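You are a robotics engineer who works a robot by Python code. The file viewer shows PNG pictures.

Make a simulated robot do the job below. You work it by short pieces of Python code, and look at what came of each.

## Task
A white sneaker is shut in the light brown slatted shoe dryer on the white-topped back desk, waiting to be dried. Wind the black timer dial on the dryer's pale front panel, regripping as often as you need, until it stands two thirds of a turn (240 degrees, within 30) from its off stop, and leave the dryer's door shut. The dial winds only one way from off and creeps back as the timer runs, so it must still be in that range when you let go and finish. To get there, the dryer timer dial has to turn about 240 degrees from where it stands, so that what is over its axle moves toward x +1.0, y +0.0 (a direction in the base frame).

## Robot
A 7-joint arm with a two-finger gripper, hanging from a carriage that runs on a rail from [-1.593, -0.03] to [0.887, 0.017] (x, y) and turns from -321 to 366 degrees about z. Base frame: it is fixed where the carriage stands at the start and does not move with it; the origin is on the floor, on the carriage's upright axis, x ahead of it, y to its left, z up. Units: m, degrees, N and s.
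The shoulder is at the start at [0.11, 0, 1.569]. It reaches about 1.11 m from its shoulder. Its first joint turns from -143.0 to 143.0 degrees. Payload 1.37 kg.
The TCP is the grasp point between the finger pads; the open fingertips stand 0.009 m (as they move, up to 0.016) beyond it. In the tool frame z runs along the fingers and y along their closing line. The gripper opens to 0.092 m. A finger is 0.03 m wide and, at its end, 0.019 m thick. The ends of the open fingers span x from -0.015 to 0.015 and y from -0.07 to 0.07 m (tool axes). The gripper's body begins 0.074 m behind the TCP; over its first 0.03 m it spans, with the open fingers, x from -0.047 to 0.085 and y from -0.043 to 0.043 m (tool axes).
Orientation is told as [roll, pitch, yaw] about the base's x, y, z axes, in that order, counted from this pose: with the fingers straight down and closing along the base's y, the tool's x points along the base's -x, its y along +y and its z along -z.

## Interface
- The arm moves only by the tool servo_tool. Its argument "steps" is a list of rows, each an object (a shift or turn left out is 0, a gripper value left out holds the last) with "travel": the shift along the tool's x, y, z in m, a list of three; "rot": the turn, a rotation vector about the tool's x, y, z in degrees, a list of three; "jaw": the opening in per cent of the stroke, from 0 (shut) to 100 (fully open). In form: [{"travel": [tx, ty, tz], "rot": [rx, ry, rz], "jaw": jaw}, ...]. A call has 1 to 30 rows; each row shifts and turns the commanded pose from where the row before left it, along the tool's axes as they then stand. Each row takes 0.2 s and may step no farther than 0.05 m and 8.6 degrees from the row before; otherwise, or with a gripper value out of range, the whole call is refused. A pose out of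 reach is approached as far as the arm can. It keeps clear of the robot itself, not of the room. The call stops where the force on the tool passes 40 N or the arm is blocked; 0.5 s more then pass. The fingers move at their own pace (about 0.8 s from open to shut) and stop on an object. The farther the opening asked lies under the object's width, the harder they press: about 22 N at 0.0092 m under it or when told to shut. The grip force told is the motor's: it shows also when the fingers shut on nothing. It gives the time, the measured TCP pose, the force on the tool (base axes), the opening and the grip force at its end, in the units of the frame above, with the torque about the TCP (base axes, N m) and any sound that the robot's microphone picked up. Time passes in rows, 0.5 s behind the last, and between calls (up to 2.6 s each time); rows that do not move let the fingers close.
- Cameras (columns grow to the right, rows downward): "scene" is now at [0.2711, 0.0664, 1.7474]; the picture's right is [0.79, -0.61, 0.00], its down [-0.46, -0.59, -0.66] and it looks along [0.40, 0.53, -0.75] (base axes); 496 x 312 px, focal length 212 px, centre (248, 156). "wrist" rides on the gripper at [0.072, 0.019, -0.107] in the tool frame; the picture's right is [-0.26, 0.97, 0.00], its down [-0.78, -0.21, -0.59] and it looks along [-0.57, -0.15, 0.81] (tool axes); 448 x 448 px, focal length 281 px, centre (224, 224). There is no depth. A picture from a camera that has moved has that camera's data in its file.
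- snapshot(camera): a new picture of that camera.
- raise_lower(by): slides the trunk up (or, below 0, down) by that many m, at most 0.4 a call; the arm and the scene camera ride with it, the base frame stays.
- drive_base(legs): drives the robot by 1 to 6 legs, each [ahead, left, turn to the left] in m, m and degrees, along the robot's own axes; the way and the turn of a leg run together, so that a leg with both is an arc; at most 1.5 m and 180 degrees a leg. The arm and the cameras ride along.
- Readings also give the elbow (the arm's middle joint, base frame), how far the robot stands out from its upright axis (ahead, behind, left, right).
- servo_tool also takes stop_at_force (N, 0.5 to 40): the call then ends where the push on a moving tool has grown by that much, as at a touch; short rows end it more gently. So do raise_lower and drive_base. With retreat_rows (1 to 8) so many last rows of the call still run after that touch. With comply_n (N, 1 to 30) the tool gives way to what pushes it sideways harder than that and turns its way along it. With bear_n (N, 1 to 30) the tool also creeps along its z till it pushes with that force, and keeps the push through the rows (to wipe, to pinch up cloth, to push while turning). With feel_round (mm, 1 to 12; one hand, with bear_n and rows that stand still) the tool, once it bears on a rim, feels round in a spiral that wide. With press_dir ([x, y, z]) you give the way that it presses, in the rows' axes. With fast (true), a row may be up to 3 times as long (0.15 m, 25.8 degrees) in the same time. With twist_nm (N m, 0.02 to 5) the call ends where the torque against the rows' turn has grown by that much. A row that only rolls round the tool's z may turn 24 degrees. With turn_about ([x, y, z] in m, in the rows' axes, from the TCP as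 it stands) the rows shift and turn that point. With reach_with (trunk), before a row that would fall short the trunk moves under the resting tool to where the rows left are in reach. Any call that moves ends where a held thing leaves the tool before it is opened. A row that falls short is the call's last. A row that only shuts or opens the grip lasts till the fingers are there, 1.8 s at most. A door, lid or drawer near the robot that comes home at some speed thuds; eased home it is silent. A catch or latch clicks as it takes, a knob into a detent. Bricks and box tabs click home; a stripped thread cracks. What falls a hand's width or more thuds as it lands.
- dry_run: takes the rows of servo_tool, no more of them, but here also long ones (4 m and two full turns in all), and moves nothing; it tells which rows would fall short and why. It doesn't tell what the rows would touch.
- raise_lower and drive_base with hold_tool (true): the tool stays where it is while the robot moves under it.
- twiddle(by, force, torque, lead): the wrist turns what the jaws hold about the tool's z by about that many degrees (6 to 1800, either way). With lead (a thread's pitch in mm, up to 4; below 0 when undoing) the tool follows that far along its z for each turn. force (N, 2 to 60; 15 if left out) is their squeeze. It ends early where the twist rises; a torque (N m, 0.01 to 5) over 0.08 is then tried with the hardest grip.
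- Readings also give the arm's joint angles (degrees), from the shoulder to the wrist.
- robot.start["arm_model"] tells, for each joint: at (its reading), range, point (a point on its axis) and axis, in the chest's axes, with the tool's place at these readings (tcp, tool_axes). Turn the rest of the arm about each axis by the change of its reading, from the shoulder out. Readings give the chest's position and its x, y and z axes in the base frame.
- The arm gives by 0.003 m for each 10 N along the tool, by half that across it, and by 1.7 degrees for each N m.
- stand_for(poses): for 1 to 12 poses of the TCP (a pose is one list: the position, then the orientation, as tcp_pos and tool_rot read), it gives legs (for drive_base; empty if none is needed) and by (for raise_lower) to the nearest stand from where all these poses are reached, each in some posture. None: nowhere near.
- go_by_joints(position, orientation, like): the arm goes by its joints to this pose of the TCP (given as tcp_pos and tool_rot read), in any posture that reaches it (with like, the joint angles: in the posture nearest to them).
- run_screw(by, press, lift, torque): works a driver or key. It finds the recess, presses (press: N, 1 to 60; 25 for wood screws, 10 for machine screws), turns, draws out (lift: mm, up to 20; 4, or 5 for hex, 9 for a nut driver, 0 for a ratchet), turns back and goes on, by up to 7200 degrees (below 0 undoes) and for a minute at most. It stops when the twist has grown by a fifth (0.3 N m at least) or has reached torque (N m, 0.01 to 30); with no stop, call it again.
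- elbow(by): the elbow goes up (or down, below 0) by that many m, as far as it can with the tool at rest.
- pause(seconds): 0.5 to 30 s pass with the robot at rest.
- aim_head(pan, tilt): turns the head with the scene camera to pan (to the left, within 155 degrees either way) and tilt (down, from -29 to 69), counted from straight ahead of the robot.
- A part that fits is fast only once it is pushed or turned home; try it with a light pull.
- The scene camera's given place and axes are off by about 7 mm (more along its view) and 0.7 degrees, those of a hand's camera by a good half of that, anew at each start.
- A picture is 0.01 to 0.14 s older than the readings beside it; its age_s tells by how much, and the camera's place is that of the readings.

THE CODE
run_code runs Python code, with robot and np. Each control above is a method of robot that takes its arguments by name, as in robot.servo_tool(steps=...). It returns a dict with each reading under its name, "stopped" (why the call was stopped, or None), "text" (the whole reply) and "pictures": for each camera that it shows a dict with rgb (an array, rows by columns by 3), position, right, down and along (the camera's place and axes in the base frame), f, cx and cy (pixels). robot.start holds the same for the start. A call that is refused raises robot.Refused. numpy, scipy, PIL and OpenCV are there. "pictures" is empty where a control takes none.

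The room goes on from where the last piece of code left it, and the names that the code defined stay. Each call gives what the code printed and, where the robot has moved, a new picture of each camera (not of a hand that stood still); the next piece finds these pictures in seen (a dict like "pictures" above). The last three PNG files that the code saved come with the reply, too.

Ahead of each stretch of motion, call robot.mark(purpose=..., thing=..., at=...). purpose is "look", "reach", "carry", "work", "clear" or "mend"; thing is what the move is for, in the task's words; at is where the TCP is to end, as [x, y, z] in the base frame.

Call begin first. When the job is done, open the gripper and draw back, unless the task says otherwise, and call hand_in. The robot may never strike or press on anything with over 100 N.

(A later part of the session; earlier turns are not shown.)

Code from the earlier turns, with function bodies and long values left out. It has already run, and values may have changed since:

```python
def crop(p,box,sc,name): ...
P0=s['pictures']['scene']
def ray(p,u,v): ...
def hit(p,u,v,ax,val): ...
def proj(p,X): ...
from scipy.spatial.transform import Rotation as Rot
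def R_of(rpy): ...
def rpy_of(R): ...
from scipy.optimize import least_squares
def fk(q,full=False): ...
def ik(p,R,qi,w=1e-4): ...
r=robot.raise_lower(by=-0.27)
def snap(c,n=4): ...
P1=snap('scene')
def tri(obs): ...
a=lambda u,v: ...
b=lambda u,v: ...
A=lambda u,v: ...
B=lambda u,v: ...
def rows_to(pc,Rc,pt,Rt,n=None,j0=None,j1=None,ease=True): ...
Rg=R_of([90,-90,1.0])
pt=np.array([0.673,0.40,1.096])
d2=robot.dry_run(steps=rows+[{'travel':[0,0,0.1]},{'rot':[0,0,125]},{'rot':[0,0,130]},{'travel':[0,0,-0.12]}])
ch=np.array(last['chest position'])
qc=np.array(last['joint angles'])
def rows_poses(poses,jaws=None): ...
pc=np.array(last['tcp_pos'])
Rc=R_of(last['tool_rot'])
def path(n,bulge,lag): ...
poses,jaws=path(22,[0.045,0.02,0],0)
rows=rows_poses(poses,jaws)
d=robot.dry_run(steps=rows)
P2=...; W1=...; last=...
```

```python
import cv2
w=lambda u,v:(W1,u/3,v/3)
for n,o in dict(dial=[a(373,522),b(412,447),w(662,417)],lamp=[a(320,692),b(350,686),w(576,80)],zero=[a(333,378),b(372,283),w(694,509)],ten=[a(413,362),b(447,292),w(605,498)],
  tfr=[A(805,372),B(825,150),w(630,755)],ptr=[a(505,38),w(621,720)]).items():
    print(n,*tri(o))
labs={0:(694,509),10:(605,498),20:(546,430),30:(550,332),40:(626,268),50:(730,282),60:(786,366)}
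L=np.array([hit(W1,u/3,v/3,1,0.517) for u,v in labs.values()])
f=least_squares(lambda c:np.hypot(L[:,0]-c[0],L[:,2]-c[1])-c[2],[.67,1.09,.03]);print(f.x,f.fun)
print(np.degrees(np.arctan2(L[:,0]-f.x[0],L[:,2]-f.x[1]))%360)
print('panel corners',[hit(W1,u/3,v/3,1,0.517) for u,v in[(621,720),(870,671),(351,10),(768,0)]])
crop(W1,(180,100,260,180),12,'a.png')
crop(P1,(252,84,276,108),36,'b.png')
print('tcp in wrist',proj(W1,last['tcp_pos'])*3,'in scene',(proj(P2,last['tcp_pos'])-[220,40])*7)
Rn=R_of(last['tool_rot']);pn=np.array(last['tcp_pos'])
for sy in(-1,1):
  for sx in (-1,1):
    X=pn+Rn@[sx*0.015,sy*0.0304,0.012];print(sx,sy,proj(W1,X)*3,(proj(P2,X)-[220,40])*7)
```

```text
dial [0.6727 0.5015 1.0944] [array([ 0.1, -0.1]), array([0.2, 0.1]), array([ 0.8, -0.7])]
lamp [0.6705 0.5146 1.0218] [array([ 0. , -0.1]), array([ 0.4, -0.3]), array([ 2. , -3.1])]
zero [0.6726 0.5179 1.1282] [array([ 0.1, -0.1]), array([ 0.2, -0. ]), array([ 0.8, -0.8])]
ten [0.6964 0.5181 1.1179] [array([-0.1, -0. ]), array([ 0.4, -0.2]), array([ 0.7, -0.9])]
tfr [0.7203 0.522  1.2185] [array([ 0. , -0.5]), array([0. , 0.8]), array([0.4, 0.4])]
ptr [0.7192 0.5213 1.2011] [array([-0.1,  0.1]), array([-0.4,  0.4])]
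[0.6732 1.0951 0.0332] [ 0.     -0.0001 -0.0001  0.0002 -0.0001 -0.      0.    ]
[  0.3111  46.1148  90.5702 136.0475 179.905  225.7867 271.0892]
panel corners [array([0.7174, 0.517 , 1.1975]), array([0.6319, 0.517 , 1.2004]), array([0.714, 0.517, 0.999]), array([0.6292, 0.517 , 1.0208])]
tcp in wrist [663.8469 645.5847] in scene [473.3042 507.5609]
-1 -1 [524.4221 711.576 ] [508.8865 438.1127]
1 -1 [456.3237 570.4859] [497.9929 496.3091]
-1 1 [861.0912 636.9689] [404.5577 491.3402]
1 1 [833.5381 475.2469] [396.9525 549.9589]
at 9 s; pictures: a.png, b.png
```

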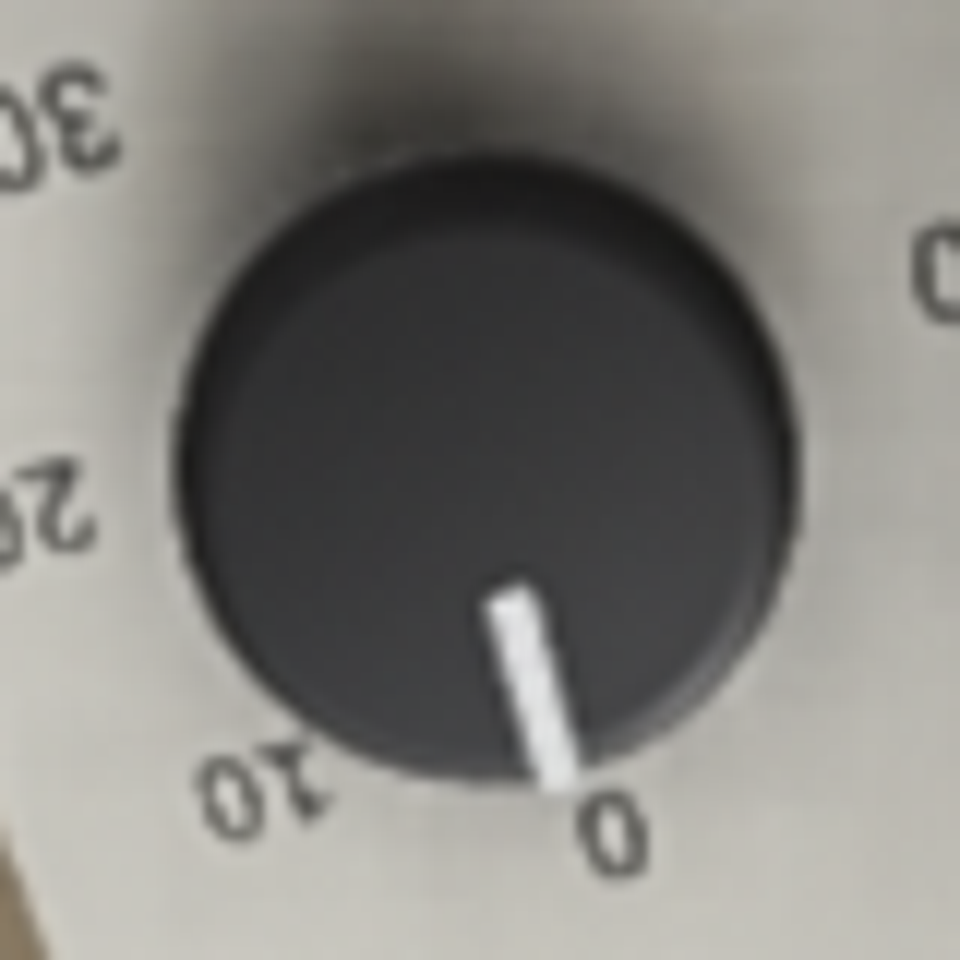

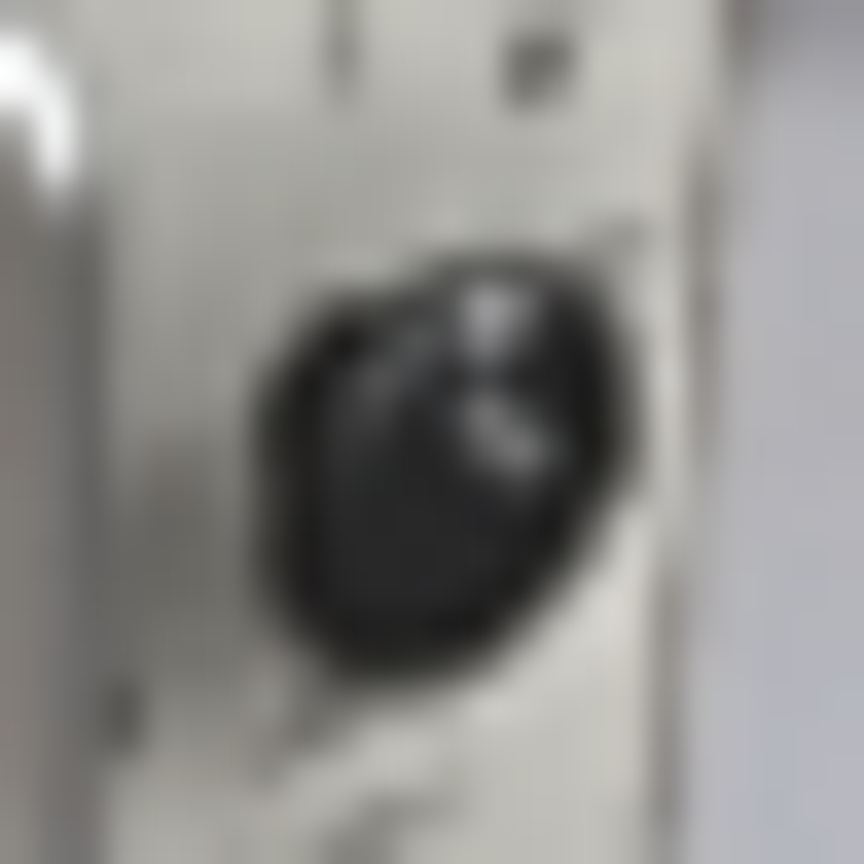

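```python
def sil(W,c0,r0,thr=None,n=72):
    g=cv2.cvtColor(np.asarray(W['rgb']).astype(np.float32),cv2.COLOR_RGB2GRAY)
    from scipy.ndimage import map_coordinates
    out=[]
    for th in np.linspace(0,2*np.pi,n,endpoint=False):
        rr=np.linspace(r0*0.85,r0*1.15,61);u=c0[0]+rr*np.cos(th);v=c0[1]+rr*np.sin(th)
        pr=map_coordinates(g,[v-.5,u-.5],order=3);i=np.argmax(np.gradient(pr));out.append((u[i],v[i]))
    return np.array(out)
S=sil(W1,(220.6,139.2),26.3)
for y in (0.494,0.498,0.502,0.506):
    L=np.array([hit(W1,u,v,1,y) for u,v in S])
    f=least_squares(lambda c:np.hypot(L[:,0]-c[0],L[:,2]-c[1])-c[2],[.67,1.09,.02],loss='soft_l1',f_scale=3e-4);print(y,f.x,'face centre',hit(W1,220.8,141.4,1,y),'pointer',hit(W1,180+507/12,100+592/12,1,y),hit(W1,180+562/12,100+790/12,1,y))
print('pointer tri',tri([(P1,252+490/36,84+320/36),(W1,180+535/12,100+690/12)]))
print('gap',[hit(W1,u/3,v/3,1,0.518) for u,v in[(792,0),(830,290),(860,490)]])
print('door edge',[hit(W1,u/3,v/3,1,0.498) for u,v in[(830,0),(885,450)]])
print('handle',[hit(W1,u/3,v/3,1,0.47) for u,v in[(945,200),(998,200)]])
print('finger outer at x=+.015',[Rn.T@(hit(W1,u/3,v/3,2,pn[2]-0.015)-pn) for u,v in[(975,500),(855,515),(1025,575),(1085,680),(1115,790),(475,598),(385,630),(335,700),(285,820)]])
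crop(W1,(230,0,380,200),6,'a.png')
```

```text
0.494 [0.6731 1.0934 0.0193] face centre [0.6731 0.494  1.094 ] pointer [0.6738 0.494  1.1001] [0.6739 0.494  1.1138]
0.498 [0.6734 1.0948 0.0197] face centre [0.6735 0.498  1.0954] pointer [0.6741 0.498  1.1016] [0.6743 0.498  1.1155]
0.502 [0.6738 1.0961 0.0201] face centre [0.6739 0.502  1.0967] pointer [0.6745 0.502  1.1031] [0.6747 0.502  1.1173]
0.506 [0.6742 1.0974 0.0205] face centre [0.6743 0.506  1.0981] pointer [0.6749 0.506  1.1045] [0.6751 0.506  1.119 ]
pointer tri (array([0.6744, 0.5   , 1.1092]), [array([-0.,  0.]), array([-0.1,  0.1])])
gap [array([0.6242, 0.518 , 1.0221]), array([0.6256, 0.518 , 1.0807]), array([0.626 , 0.518 , 1.1361])]
door edge [array([0.6198, 0.498 , 1.0244]), array([0.6208, 0.498 , 1.1172])]
handle [array([0.6084, 0.47  , 1.0593]), array([0.5988, 0.47  , 1.0619])]
finger outer at x=+.015 [array([ 0.0152,  0.0459, -0.0061]), array([ 0.0151,  0.0311, -0.0022]), array([ 0.0152,  0.0457, -0.0256]), array([ 0.0152,  0.0447, -0.0446]), array([ 0.0152,  0.0418, -0.0583]), array([ 0.0149, -0.025 ,  0.0012]), array([ 0.0149, -0.0389, -0.0018]), array([ 0.0149, -0.0413, -0.0179]), array([ 0.0149, -0.0395, -0.0403])]
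at 9 s; pictures: a.png
```

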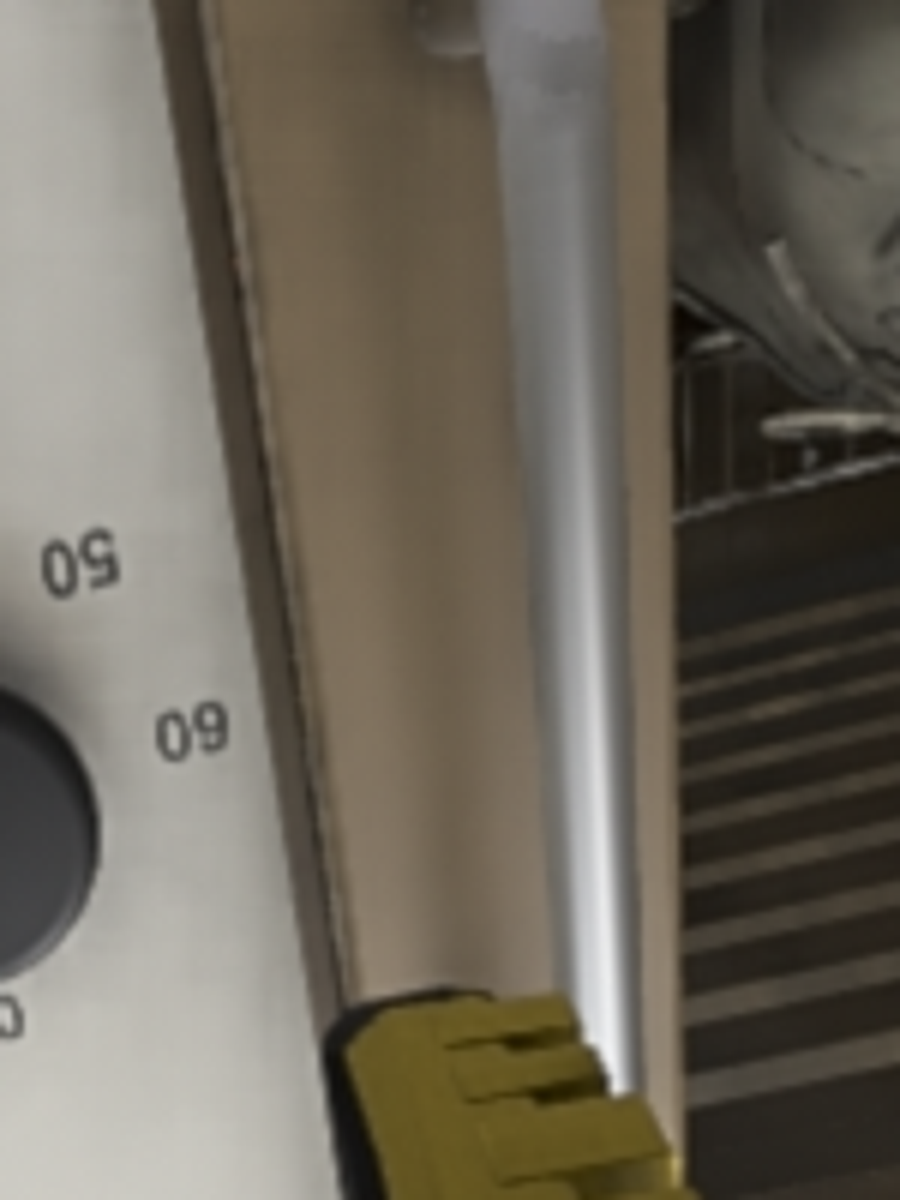

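```python
Rg2=Rot.from_euler('z',1.0,degrees=True).as_matrix()@R_of([90,-125,0])
l1=last
rows=rows_to(last['tcp_pos'],R_of(last['tool_rot']),[0.6755,0.468,1.0955],Rg2,n=7,j0=66,j1=61)
robot.mark(purpose='reach',thing='timer dial',at=[0.675,0.50,1.0955])
last=robot.servo_tool(steps=rows);print(last['text']);l2=last
W2=snap('wrist');P3=snap('scene');print({k:v for k,v in W2.items() if k!='rgb'})
crop(W2,(0,0,448,448),3,'a.png');crop(P3,(235,65,315,145),12,'b.png')
```

```text
time: 10.7
tcp_pos: [0.6742, 0.4693, 1.0983]
tool_rot: [-90.2, -55.0, -178.6]
force: [1.8, -0.5, 0.0]
wrist_torque: [0.01, 0.01, 0.01]
opening: 0.0568
gripper_force: 1.8
joint angles: [14.1, 17.4, -25.3, 14.6, 51.9, -26.5, -96.4]
elbow: [0.4953, 0.1281, 0.9953]
joints allow a turn about the tool's z of: [280.0, -80.0]
trunk travel left (down, up): [-0.131, 0.45]
robot x, y, heading: [0.0011, -0.0005, 0.1]
stands out: [0.746, 0.14, 0.486, 0.103]
chest position: [-0.0003, -0.0003, 1.214]
chest axes: [[1.0, 0.0, 0.0001], [0.0, 1.0, 0.0], [-0.0001, 0.0, 1.0]]
head pan, tilt: [52.4, 48.5]
{'position': array([0.7007, 0.3637, 1.0278]), 'right': array([-0.9414, -0.0179, -0.3367]), 'down': array([-0.26  , -0.5973,  0.7588]), 'along': array([-0.2147,  0.8019,  0.5576]), 'f': 280.6, 'cx': 224.0, 'cy': 224.0, 'age_s': 0.028}
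at 11 s; pictures: scene, wrist, a.png, b.png
```

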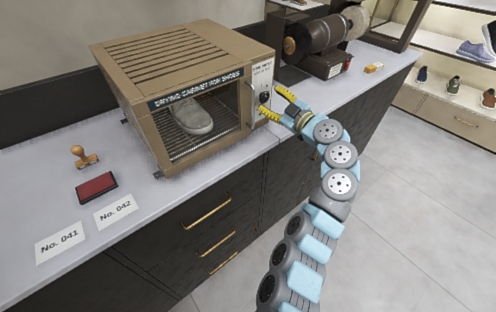

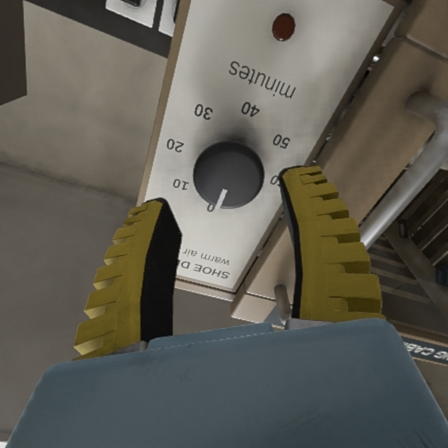

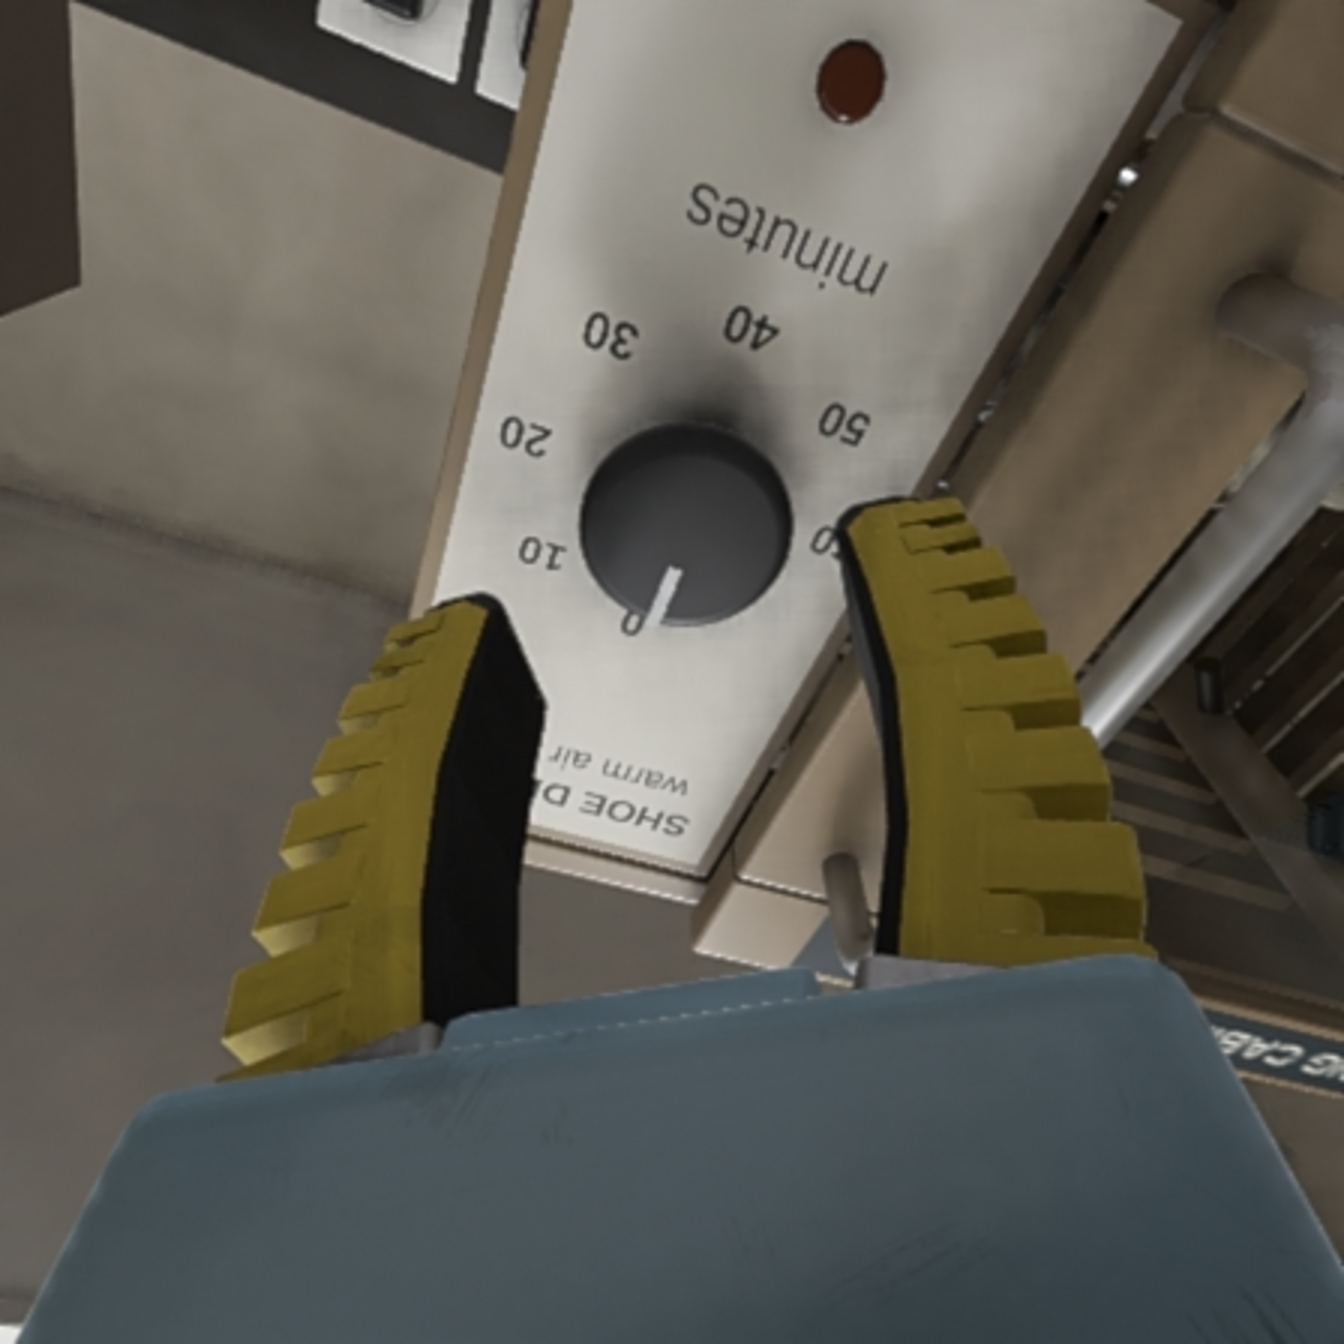

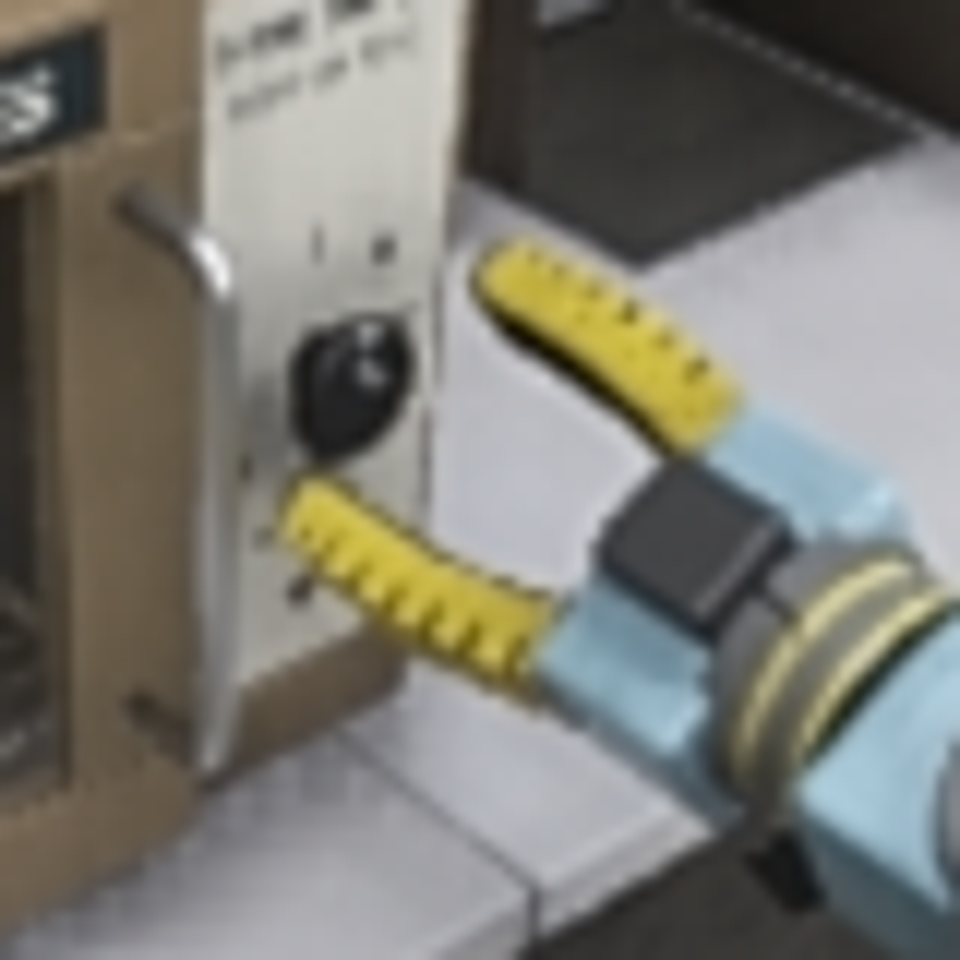

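```python
labs2={10:(542,553),20:(525,437),30:(610,336),40:(751,328),50:(844,424)}
def adj(p,d):
    Rcam=np.c_[p['right'],p['down'],p['along']];R2=Rcam@Rot.from_rotvec(d[3:]).as_matrix()
    q=dict(p);q['position']=p['position']+Rcam@d[:3];q['right'],q['down'],q['along']=R2.T;return q
S2=sil(W2,(228.7,174.5),34.5)
R2=R_of(l2['tool_rot']);p2=np.array(l2['tcp_pos'])
def res(x,fing=True):
    C=x[:3];yaw=x[3];rl,dl,hf,rk,hb=x[4:9];dw=x[9:15];ds=x[15:21];hl=x[21]
    Rz=Rot.from_euler('z',yaw).as_matrix()
    Pn=lambda u,h,v:C+Rz@[u,-h,v]
    w1,w2,s0,s1=adj(W1,dw),adj(W2,dw),adj(P0,ds),adj(P1,ds)
    w1['position']=w1['position']+x[26:29]
    lab=lambda k:Pn(rl*np.sin(np.radians(4.5*k)),0,rl*np.cos(np.radians(4.5*k)))
    o=[]
    for k,uv in labs.items(): o+=list((proj(w1,lab(k))-np.array(uv)/3)/.5)
    for k,uv in labs2.items(): o+=list((proj(w2,lab(k))-np.array(uv)/3)/.5)
    lamp=Pn(0,hl,-dl)
    o+=list((proj(w1,lamp)-[576/3,80/3])/.5)+list((proj(w2,lamp)-[851/3,82/3])/.5)
    cr=Pn(x[29],0,x[30])
    o+=list((proj(w1,cr)-[871/3,671/3])/.7)+list((proj(w2,cr)-[698/3,866/3])/.5)+list((proj(w1,Pn(-x[29],0,x[30]))-[621/3,720/3])/.5)
    for X,u0,u1 in[(lamp,a(320,692),b(350,686)),(lab(0),a(333,378),b(372,283)),(lab(10),a(413,362),b(447,292))]:
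        o+=list((proj(s0,X)-u0[1:])/.4)+list((proj(s1,X)-u1[1:])/.4)
    for W,uvs in((w1,[(180+507/12,100+592/12),(180+562/12,100+790/12)]),(w2,[(675/3,568/3),(651/3,626/3)])):
        for uv,rr in zip(uvs,x[22:24]): o+=list((proj(W,Pn(0,hf,rr))-uv)/.5)
    # silhouette of a cylinder from hb to hf-0.002
    for W,SS in((w1,S),(w2,S2)):
        for u,v in SS[::2]:
            oo,d=ray(W,u,v);ol=Rz.T@(oo-C);dl_=Rz.T@d
            ts=(-np.linspace(hb,x[31],12)-ol[1])/dl_[1];pts=ol+ts[:,None]*dl_
            o.append((np.hypot(pts[:,0],pts[:,2]).min()-rk)/5e-4)
    if fing:
        o+=list((proj(w2,p2+R2@[0.014,-x[24],x[25]])-[487/3,608/3])/2)+list((proj(w2,p2+R2@[0.014,x[24],x[25]])-[848/3,528/3])/2)
    o+=list(dw[:3]/.0025)+list(dw[3:]/np.radians(.3))+list(ds[:3]/.005)+list(ds[3:]/np.radians(.5))+[(hl-.002)/.002]+list(x[26:29]/.0007)
    return np.array(o)
x0=np.r_[.673,.517,1.095,.017,.033,.075,.02,.02,.008,np.zeros(12),.002,.006,.02,.028,0,0,0,0,-.043,.104,.018]
for fing in(False,True):
    F=least_squares(res,x0,args=(fing,),x_scale=.001,loss='soft_l1');x=F.x;sd=np.sqrt(np.diag(np.linalg.pinv(F.jac.T@F.jac)))
    print('C',x[:3],sd[:3],'yaw',np.degrees([x[3],sd[3]]),'rl,dl,hf,rk,hb',x[4:9],x[31],'dw',x[9:15],'fing',x[24:26],F.cost)
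```

```text
code13:37: RuntimeWarning: invalid value encountered in sqrt
  F=least_squares(res,x0,args=(fing,),x_scale=.001,loss='soft_l1');x=F.x;sd=np.sqrt(np.diag(np.linalg.pinv(F.jac.T@F.jac)))
C [0.6733 0.5275 1.0917] [0.0014 0.0056 0.0016] yaw [1.3311 0.4518] rl,dl,hf,rk,hb [0.0348 0.0754 0.023  0.0204 0.0165] 0.020382453130556182 dw [-0.0018 -0.0035 -0.0043  0.0047  0.0042 -0.0084] fing [-0.0268  0.014 ] 16.13966642877357
C [0.6742 0.5274 1.092 ] [0.0009 0.0058 0.0016] yaw [1.3635 0.4586] rl,dl,hf,rk,hb [0.0348 0.0754 0.023  0.0204 0.0164] 0.020326481724759284 dw [-0.0029 -0.0037 -0.0044  0.0027  0.0049 -0.0079] fing [0.0301 0.0119] 16.563579472367046
at 11 s; pictures: none, as the robot has not moved
```

```python
print(x[15:21],x[26:29]);print(F.fun.round(1))
for k in labs2: print(k,tri([(W1,*np.array(labs[k])/3),(W2,*np.array(labs2[k])/3)]))
print(tri([(W1,576/3,80/3),(W2,851/3,82/3)]),tri([(W1,871/3,671/3),(W2,698/3,866/3)]))
crop(P3,(252,78,292,118),24,'a.png');crop(P2,(266,92,306,132),24,'b.png');crop(W2,(110,130,350,290),5,'c.png')
```

```text
[-0.0012 -0.0003  0.0022  0.0059 -0.0038 -0.0002] [-0.0005  0.0006  0.0002]
[-0.4  0.1  0.7  0.   0.1 -0.5  0.3  0.7  0.8 -0.5 -0.3  0.1 -0.2 -0.1
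 -0.4  0.3 -0.6 -0.6 -0.6 -0.6 -0.1  0.9 -0.2  0.1  0.   0.6  0.3 -0.3
  0.7 -0.9  0.   0.4  0.8 -0.2 -0.1 -0.3  0.3  0.2 -0.  -0.1 -0.4  0.5
 -0.1 -0.2  0.2 -0.2  0.3 -0.   0.2 -0.4  0.2  0.  -0.2  0.2  0.2  0.2
 -0.2  0.1  0.2  0.2  0.  -0.1 -0.3 -0.2 -0.1 -0.1 -0.3 -0.3 -0.3 -0.3
 -0.3 -0.3  0.2  0.3  0.3  0.  -0.  -0.1 -0.2 -0.6 -0.4 -0.2 -0.1  0.
 -0.1  0.2  0.1  0.1  0.   0.2  0.3 -0.2 -0.4 -0.4 -0.4 -0.2 -0.2  0.2
  0.1  0.4  0.8  4.9  0.4 -0.1 -0.2 -0.3 -0.3 -0.2 -0.2  0.2  0.1  0.2
  0.3  0.5  0.4  0.5  0.7  0.2 -1.  -0.3 -0.5 -0.1 -0.   0.2  0.2  0.4
 -0.2  0.3 -0.3 -0.3 -1.2 -1.5 -1.8  0.5  0.9 -1.5 -0.2 -0.1  0.4  0.7
 -0.4 -0.  -0.7 -0.8  0.8  0.3]
10 (array([0.696 , 0.5173, 1.1164]), [array([ 0.6, -2.2]), array([-2.2,  2.1])])
20 (array([0.7049, 0.5148, 1.0924]), [array([ 0.3, -2.2]), array([-2.1,  2.3])])
30 (array([0.6951, 0.5122, 1.0688]), [array([-0.1, -1.7]), array([-1.3,  2.1])])
40 (array([0.6727, 0.5133, 1.06  ]), [array([-0.2, -2. ]), array([-1.3,  2.4])])
50 (array([0.6492, 0.5161, 1.0705]), [array([-0.1, -1.8]), array([-1.2,  1.9])])
(array([0.6722, 0.5126, 1.0226]), [array([-0.3, -0.7]), array([-0.4,  1.1])]) (array([0.6301, 0.5198, 1.2003]), [array([ 0.9, -2.1]), array([-2.1,  1.8])])
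at 11 s; pictures: a.png, b.png, c.png
```

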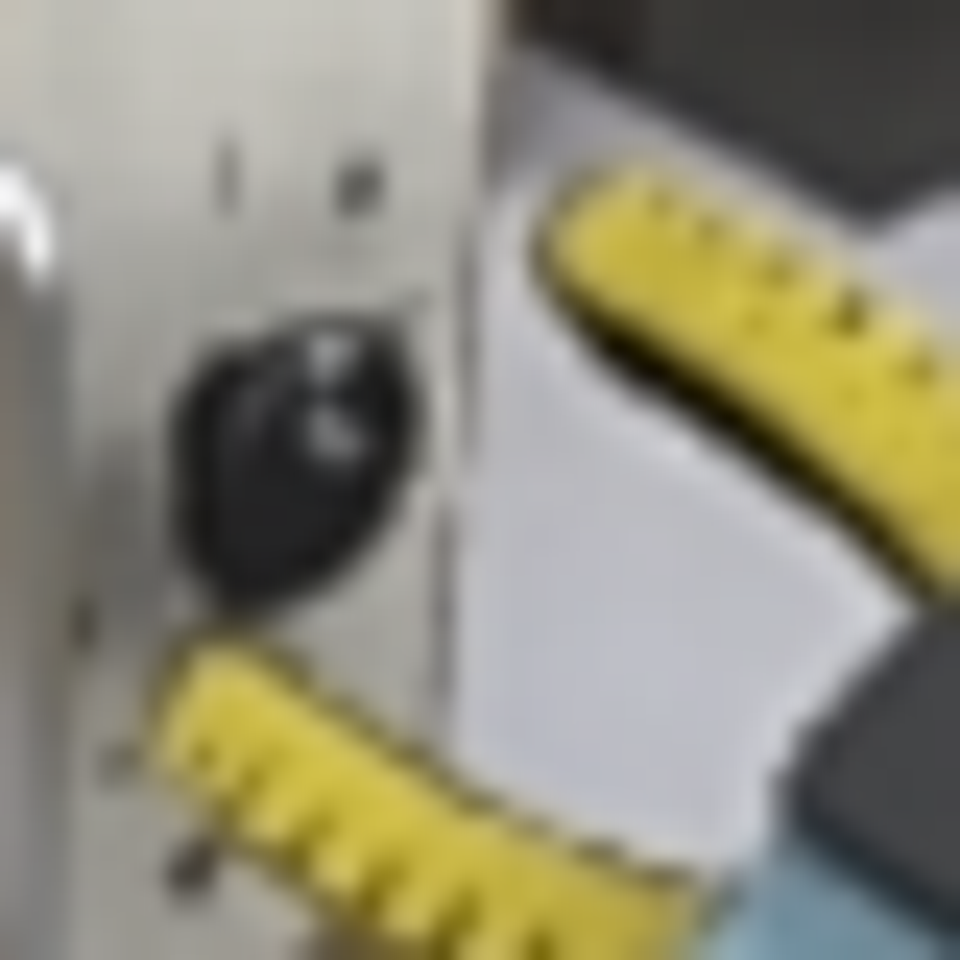

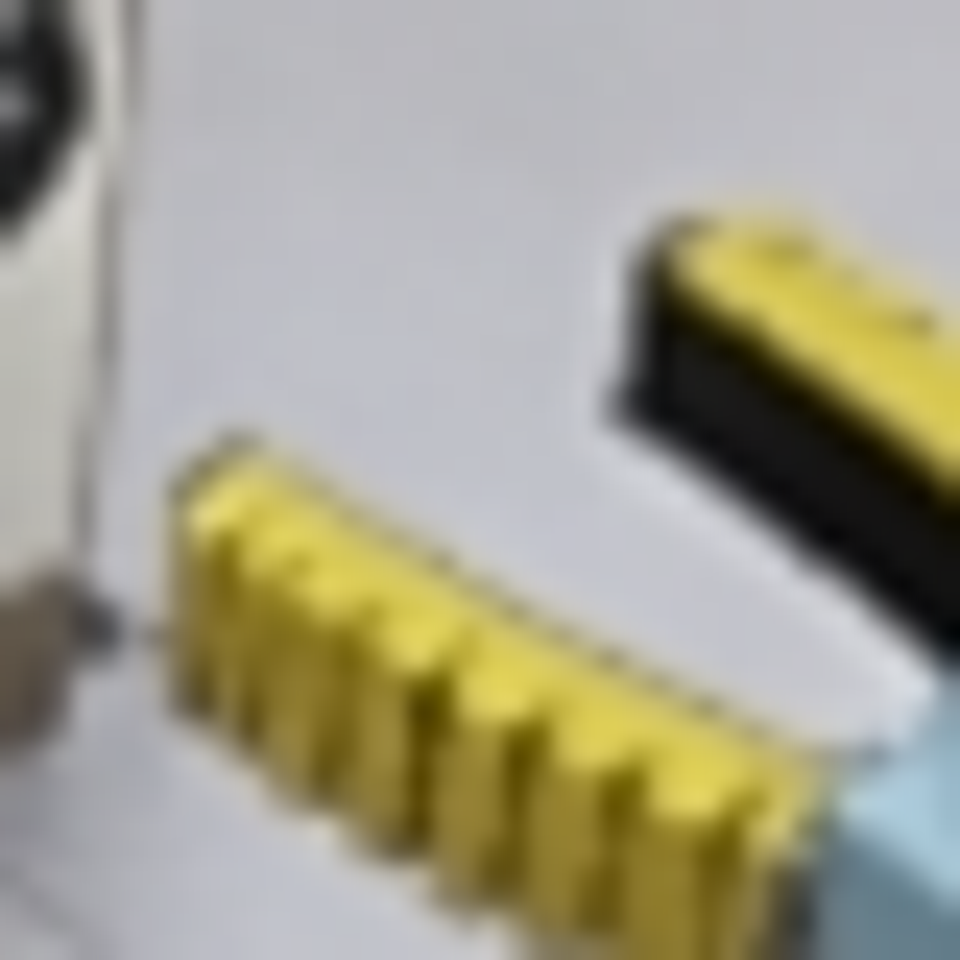

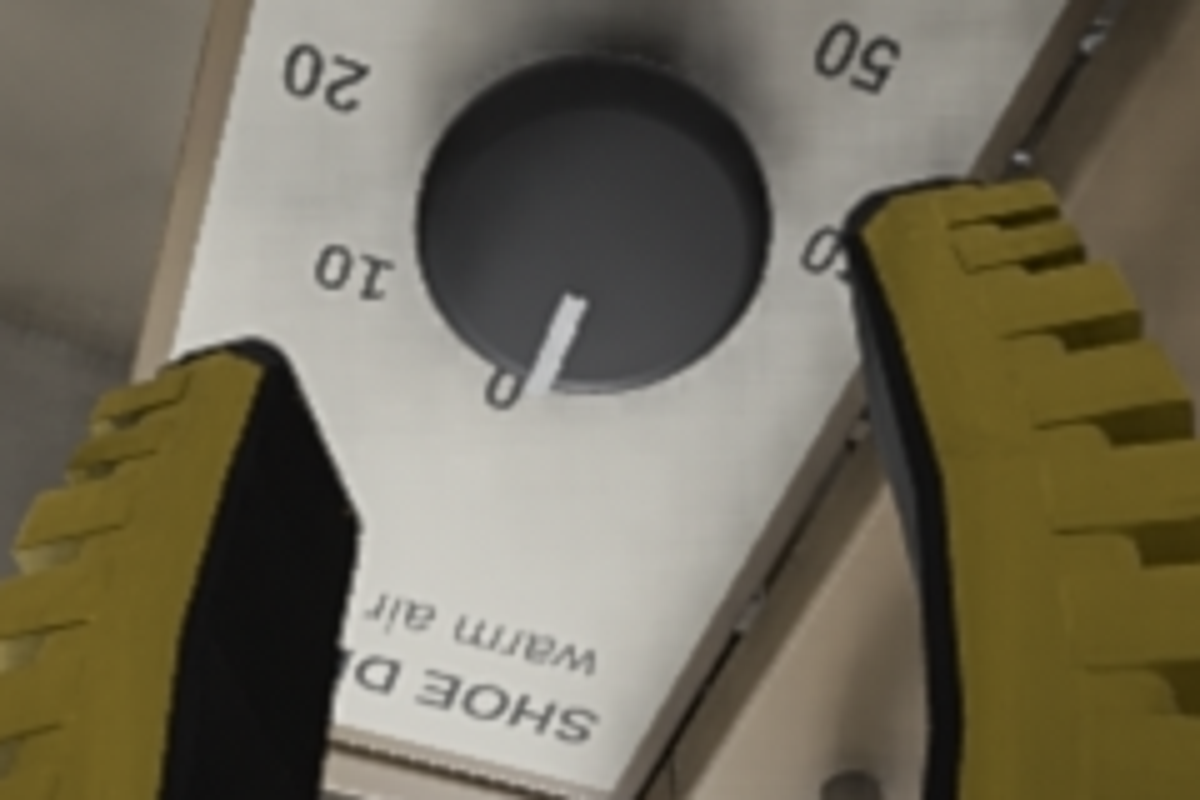

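```python
R1=R_of(l1['tool_rot']);p1=np.array(l1['tcp_pos'])
def res2(x):
    global W1
    keep=W1;W1=adj(keep,np.r_[0,0,0,x[32:35]])
    o=list(res(x,True));W1=keep
    s1=adj(P1,x[15:21])
    for p,R,dy,uvs in((p2,R2,0,[(252+552/24,78+243/24),(252+205/24,78+645/24)]),(p1+x[26:29],R1,.002,[(266+668/24,92+262/24),(266+235/24,92+460/24)])):
        for sg,uv in zip((-1,1),uvs): o+=list((proj(s1,p+R@[-.014,sg*(x[24]+dy),x[25]])-uv)/.6)
    return np.r_[o,x[32:35]/np.radians(.15)]
F=least_squares(res2,np.r_[F.x[:32],0,0,0],x_scale=.001,loss='soft_l1');x=F.x;sd=np.sqrt(abs(np.diag(np.linalg.pinv(F.jac.T@F.jac))))
print('C',x[:3],sd[:3],'yaw',np.degrees([x[3],sd[3]]),'rl,dl,hf,rk,hb',x[4:9],x[31],'dw',x[9:15],'ds',x[15:21],'fing',x[24:26],F.cost,F.fun[-11:])
print('tip to panel',x[1]-p2[1]-x[25])
```

```text
C [0.6747 0.529  1.0905] [0.0008 0.0067 0.0008] yaw [1.1686 0.4131] rl,dl,hf,rk,hb [0.035  0.0758 0.0229 0.0205 0.0163] 0.02036783403351681 dw [-0.0022 -0.0061 -0.005   0.0013  0.0012 -0.0095] ds [ 0.0002 -0.0006  0.0037  0.0055 -0.0058 -0.0024] fing [0.0319 0.0174] 19.799816934614864 [-0.8422  0.5971  0.7634 -0.0045 -0.3452 -0.4221  1.8428 -0.1285 -0.1985
  0.2515 -0.5309]
tip to panel 0.04224163415401158
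at 11 s; pictures: none, as the robot has not moved
```

```python
def res3(x): return np.r_[res2(x),(x[25]-.012)/.0015]
F=least_squares(res3,F.x,x_scale=.001,loss='soft_l1');x=F.x;print(x[:9],x[9:15],x[24:26])
tgt=np.array([0.675,0.502,1.0915])
cmd=np.array([0.6747,0.4694,1.0975])  # between commanded and measured
robot.mark(purpose='reach',thing='timer dial',at=list(tgt))
rows=rows_to(cmd,Rg2,tgt,Rg2,n=4,j0=61,j1=58)
last=robot.servo_tool(steps=rows,stop_at_force=6);print(last['text']);l3=last
W3=snap('wrist');P4=snap('scene')
crop(W3,(0,0,448,448),3,'a.png');crop(P4,(235,65,315,145),12,'b.png')
```

```text
[0.6749 0.5238 1.0905 0.0201 0.0349 0.0756 0.0228 0.0205 0.0163] [-0.0023 -0.0031 -0.0088  0.0011  0.0011 -0.0096] [0.0318 0.0123]
time: 12.4
tcp_pos: [0.6759, 0.5031, 1.0921]
tool_rot: [-90.0, -54.9, -178.8]
force: [-0.6, 0.0, 0.2]
wrist_torque: [0.01, -0.03, -0.02]
opening: 0.0547
gripper_force: 1.8
joint angles: [12.4, 18.6, -25.2, 12.7, 53.6, -24.4, -99.4]
elbow: [0.5028, 0.1408, 1.0032]
joints allow a turn about the tool's z of: [300.0, -80.0]
trunk travel left (down, up): [-0.131, 0.45]
robot x, y, heading: [0.0011, -0.0005, 0.1]
stands out: [0.746, 0.14, 0.52, 0.1]
chest position: [-0.0003, -0.0003, 1.214]
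chest axes: [[1.0, 0.0, 0.0001], [0.0, 1.0, 0.0], [-0.0001, 0.0, 1.0]]
head pan, tilt: [52.4, 48.5]
at 12 s; pictures: scene, wrist, a.png, b.png
```

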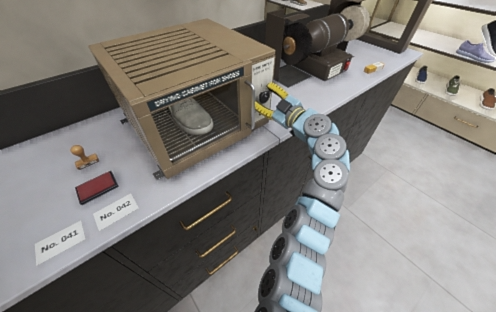

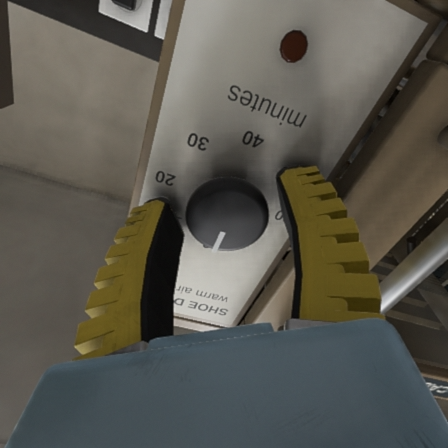

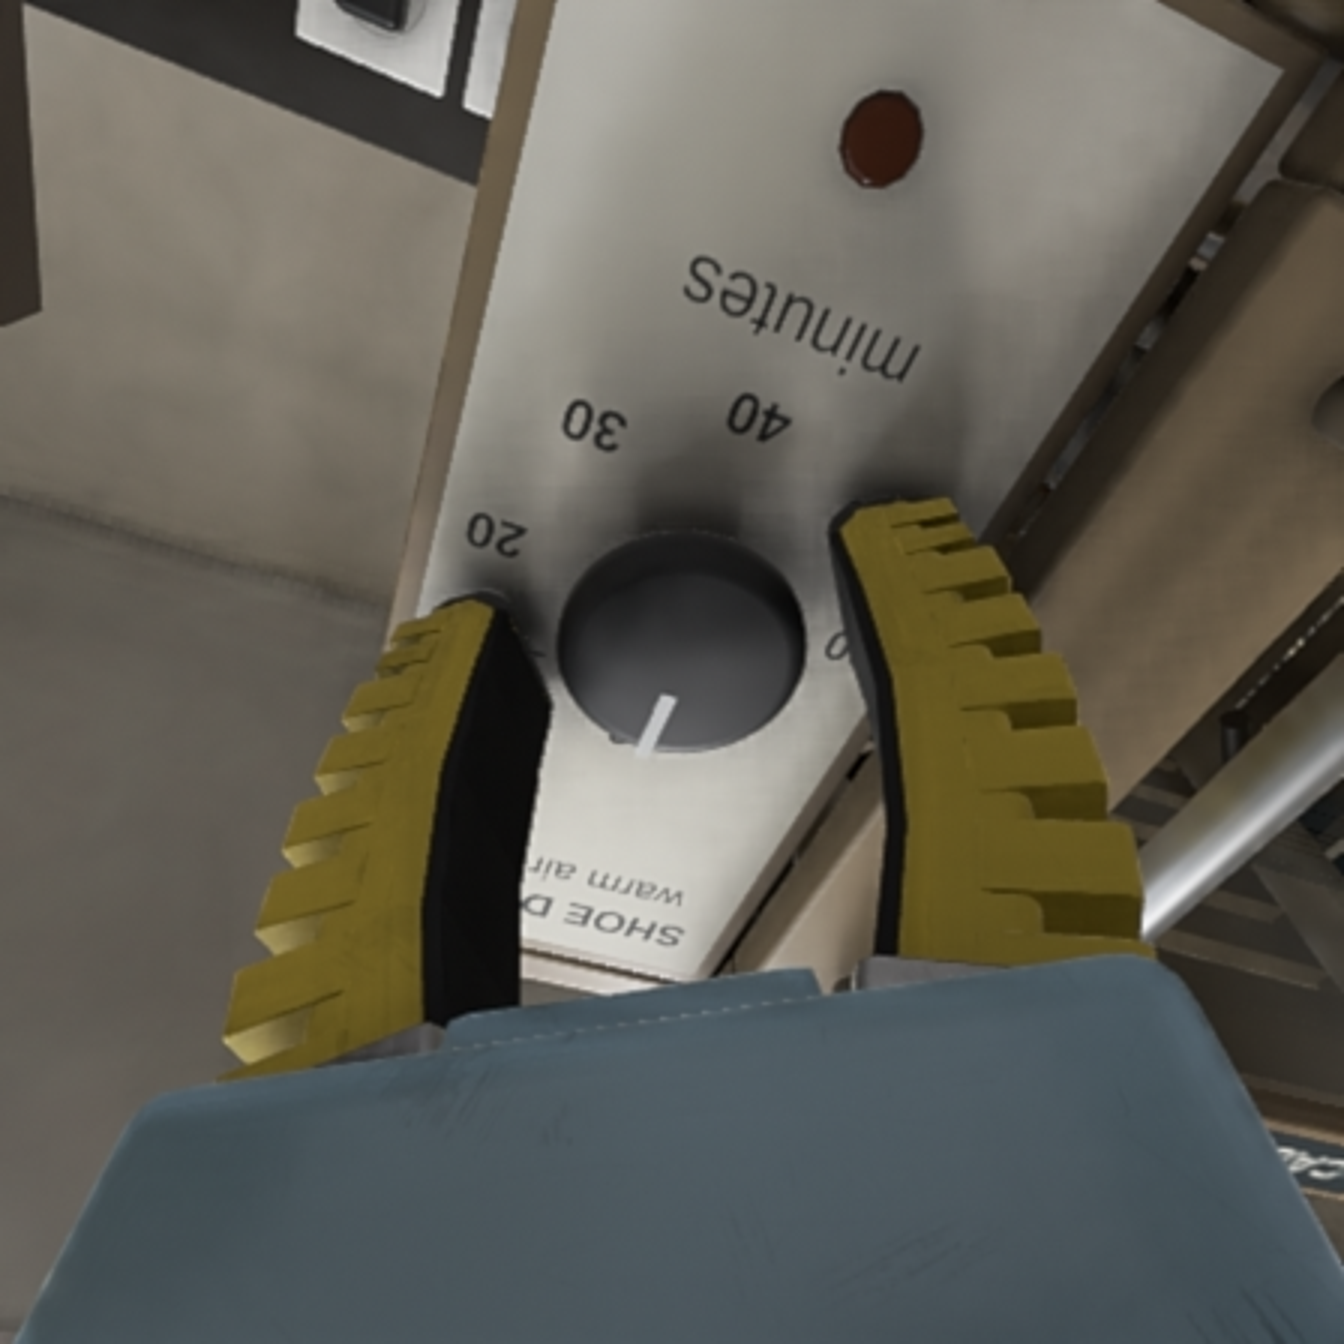

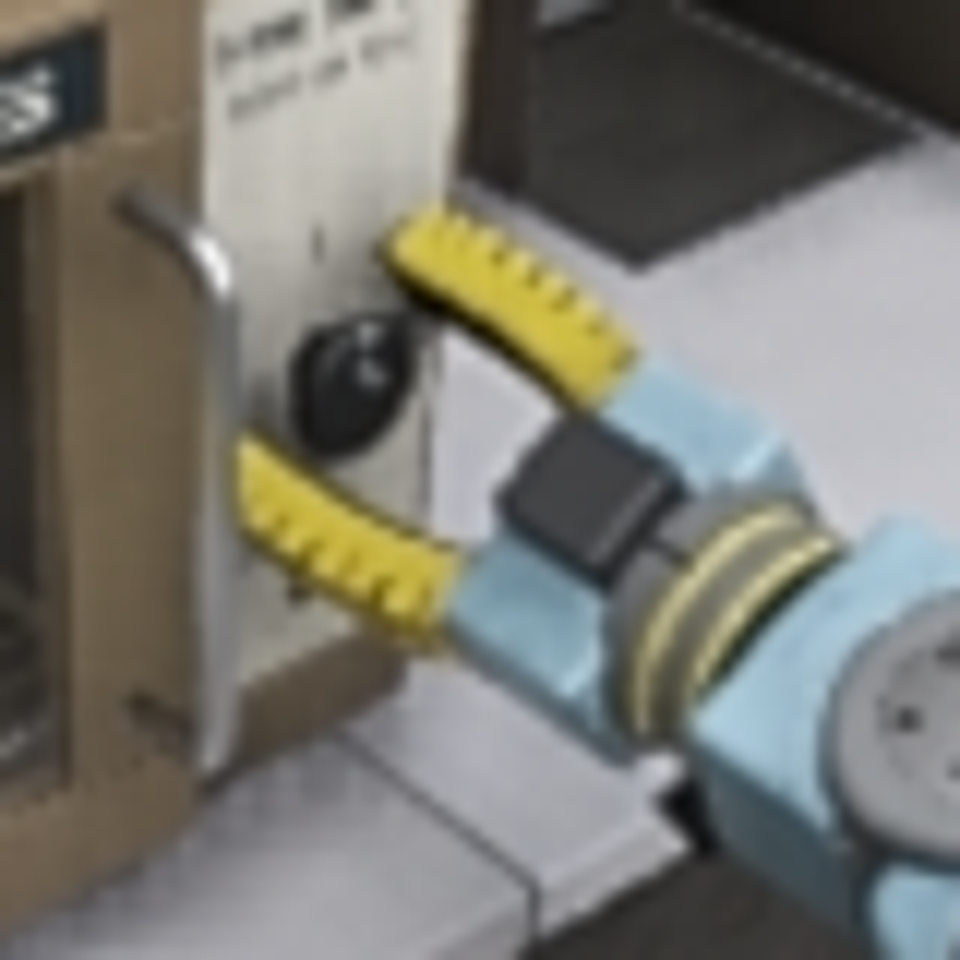

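```python
print(robot.dry_run(steps=[{'rot':[0,0,12.5]}]*20)['text'])
robot.mark(purpose='reach',thing='timer dial',at=list(tgt))
last=robot.servo_tool(steps=[{'jaw':32}]);print(last['text'])
W4=snap('wrist');crop(W4,(110,100,350,300),5,'a.png')
```

```text
every row is in reach
time: 13.5
tcp_pos: [0.6755, 0.5031, 1.0918]
tool_rot: [-89.9, -54.9, -178.8]
force: [-0.7, 0.2, -0.1]
mean force: [-0.17, 0.23, -0.04]
wrist_torque: [-0.02, 0.0, 0.01]
opening: 0.038
gripper_force: 17.1
joint angles: [12.4, 18.6, -25.2, 12.7, 53.6, -24.4, -99.3]
elbow: [0.5028, 0.1408, 1.0032]
joints allow a turn about the tool's z of: [300.0, -80.0]
trunk travel left (down, up): [-0.131, 0.45]
robot x, y, heading: [0.0011, -0.0005, 0.1]
stands out: [0.745, 0.14, 0.521, 0.1]
chest position: [-0.0004, -0.0003, 1.214]
chest axes: [[1.0, 0.0, 0.0], [0.0, 1.0, 0.0], [0.0, 0.0, 1.0]]
head pan, tilt: [52.4, 48.5]
at 14 s; pictures: scene, wrist, a.png
```

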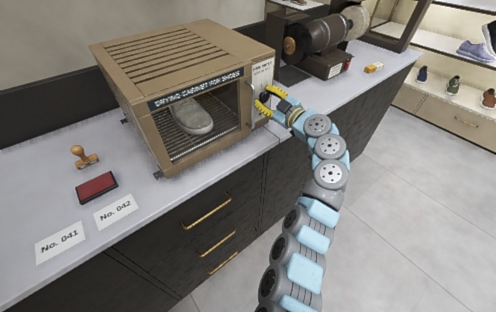

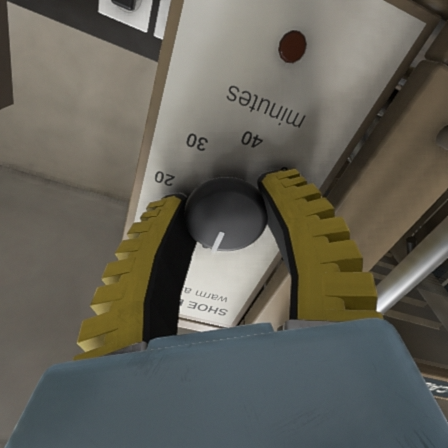

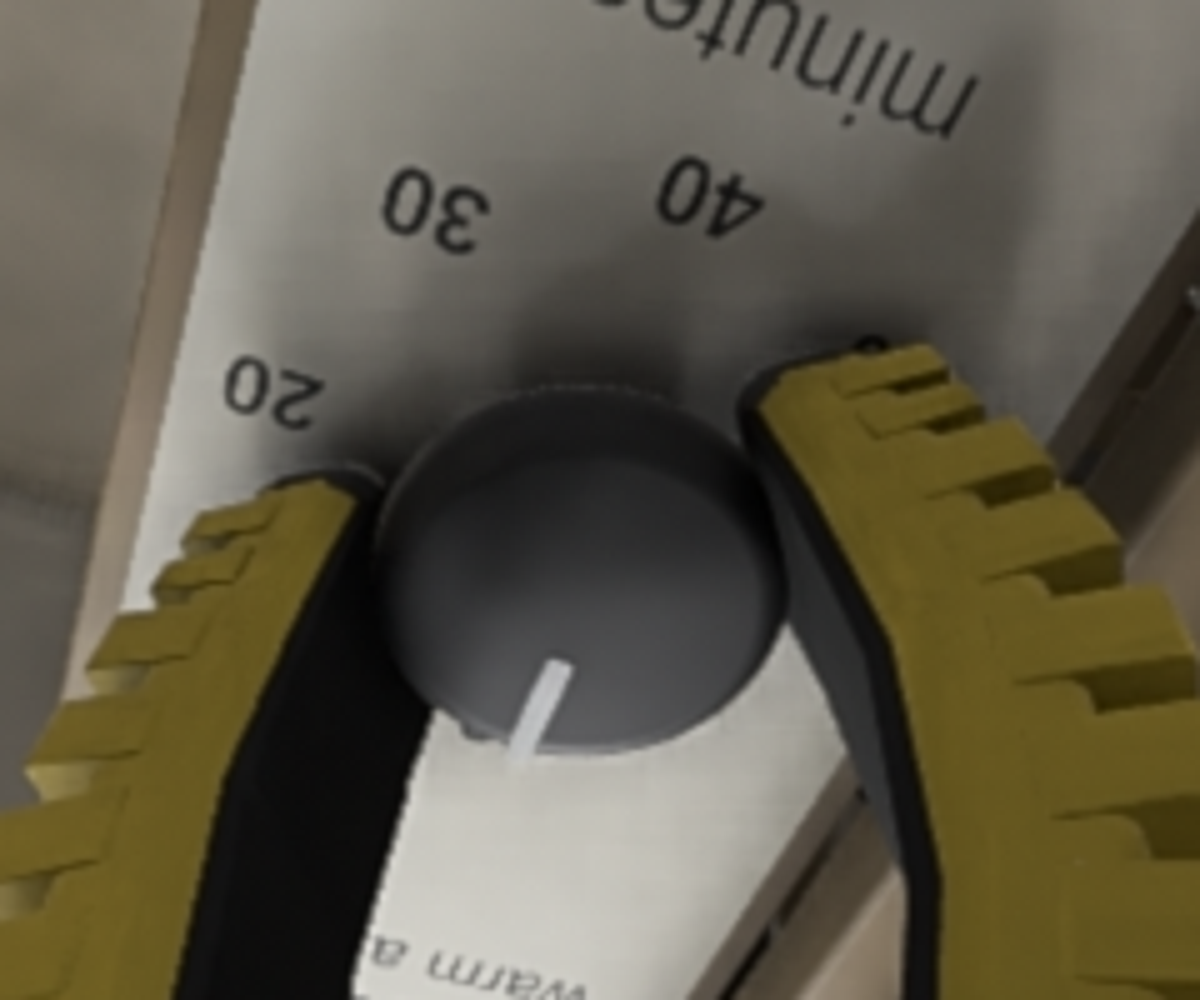

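```python
robot.mark(purpose='work',thing='timer dial',at=list(tgt))
last=robot.servo_tool(steps=[{'rot':[0,0,v]} for v in [5,10]+[13]*7+[9,5]],twist_nm=0.8);print(last['text'])
W5=snap('wrist');crop(W5,(0,0,448,448),3,'a.png')
print(Rot.from_matrix(Rg2.T@R_of(last['tool_rot'])).as_rotvec(degrees=True))
```

```text
time: 16.3
tcp_pos: [0.6775, 0.5025, 1.0902]
tool_rot: [90.0, -5.1, 1.2]
force: [5.8, 4.1, -0.2]
wrist_torque: [0.0, -0.11, -0.01]
opening: 0.0372
gripper_force: 14.9
joint angles: [20.5, 19.5, -29.7, 9.9, 53.1, -22.8, 16.3]
elbow: [0.5057, 0.1289, 1.0204]
joints allow a turn about the tool's z of: [180.0, -200.0]
trunk travel left (down, up): [-0.131, 0.45]
robot x, y, heading: [0.0011, -0.0005, 0.1]
stands out: [0.745, 0.14, 0.52, 0.121]
chest position: [0.0, -0.0001, 1.2143]
chest axes: [[1.0, 0.0, 0.0004], [0.0, 1.0, 0.0002], [-0.0004, -0.0002, 1.0]]
head pan, tilt: [52.4, 48.5]
[ -0.2192   0.102  119.8999]
at 17 s; pictures: scene, wrist, a.png
```

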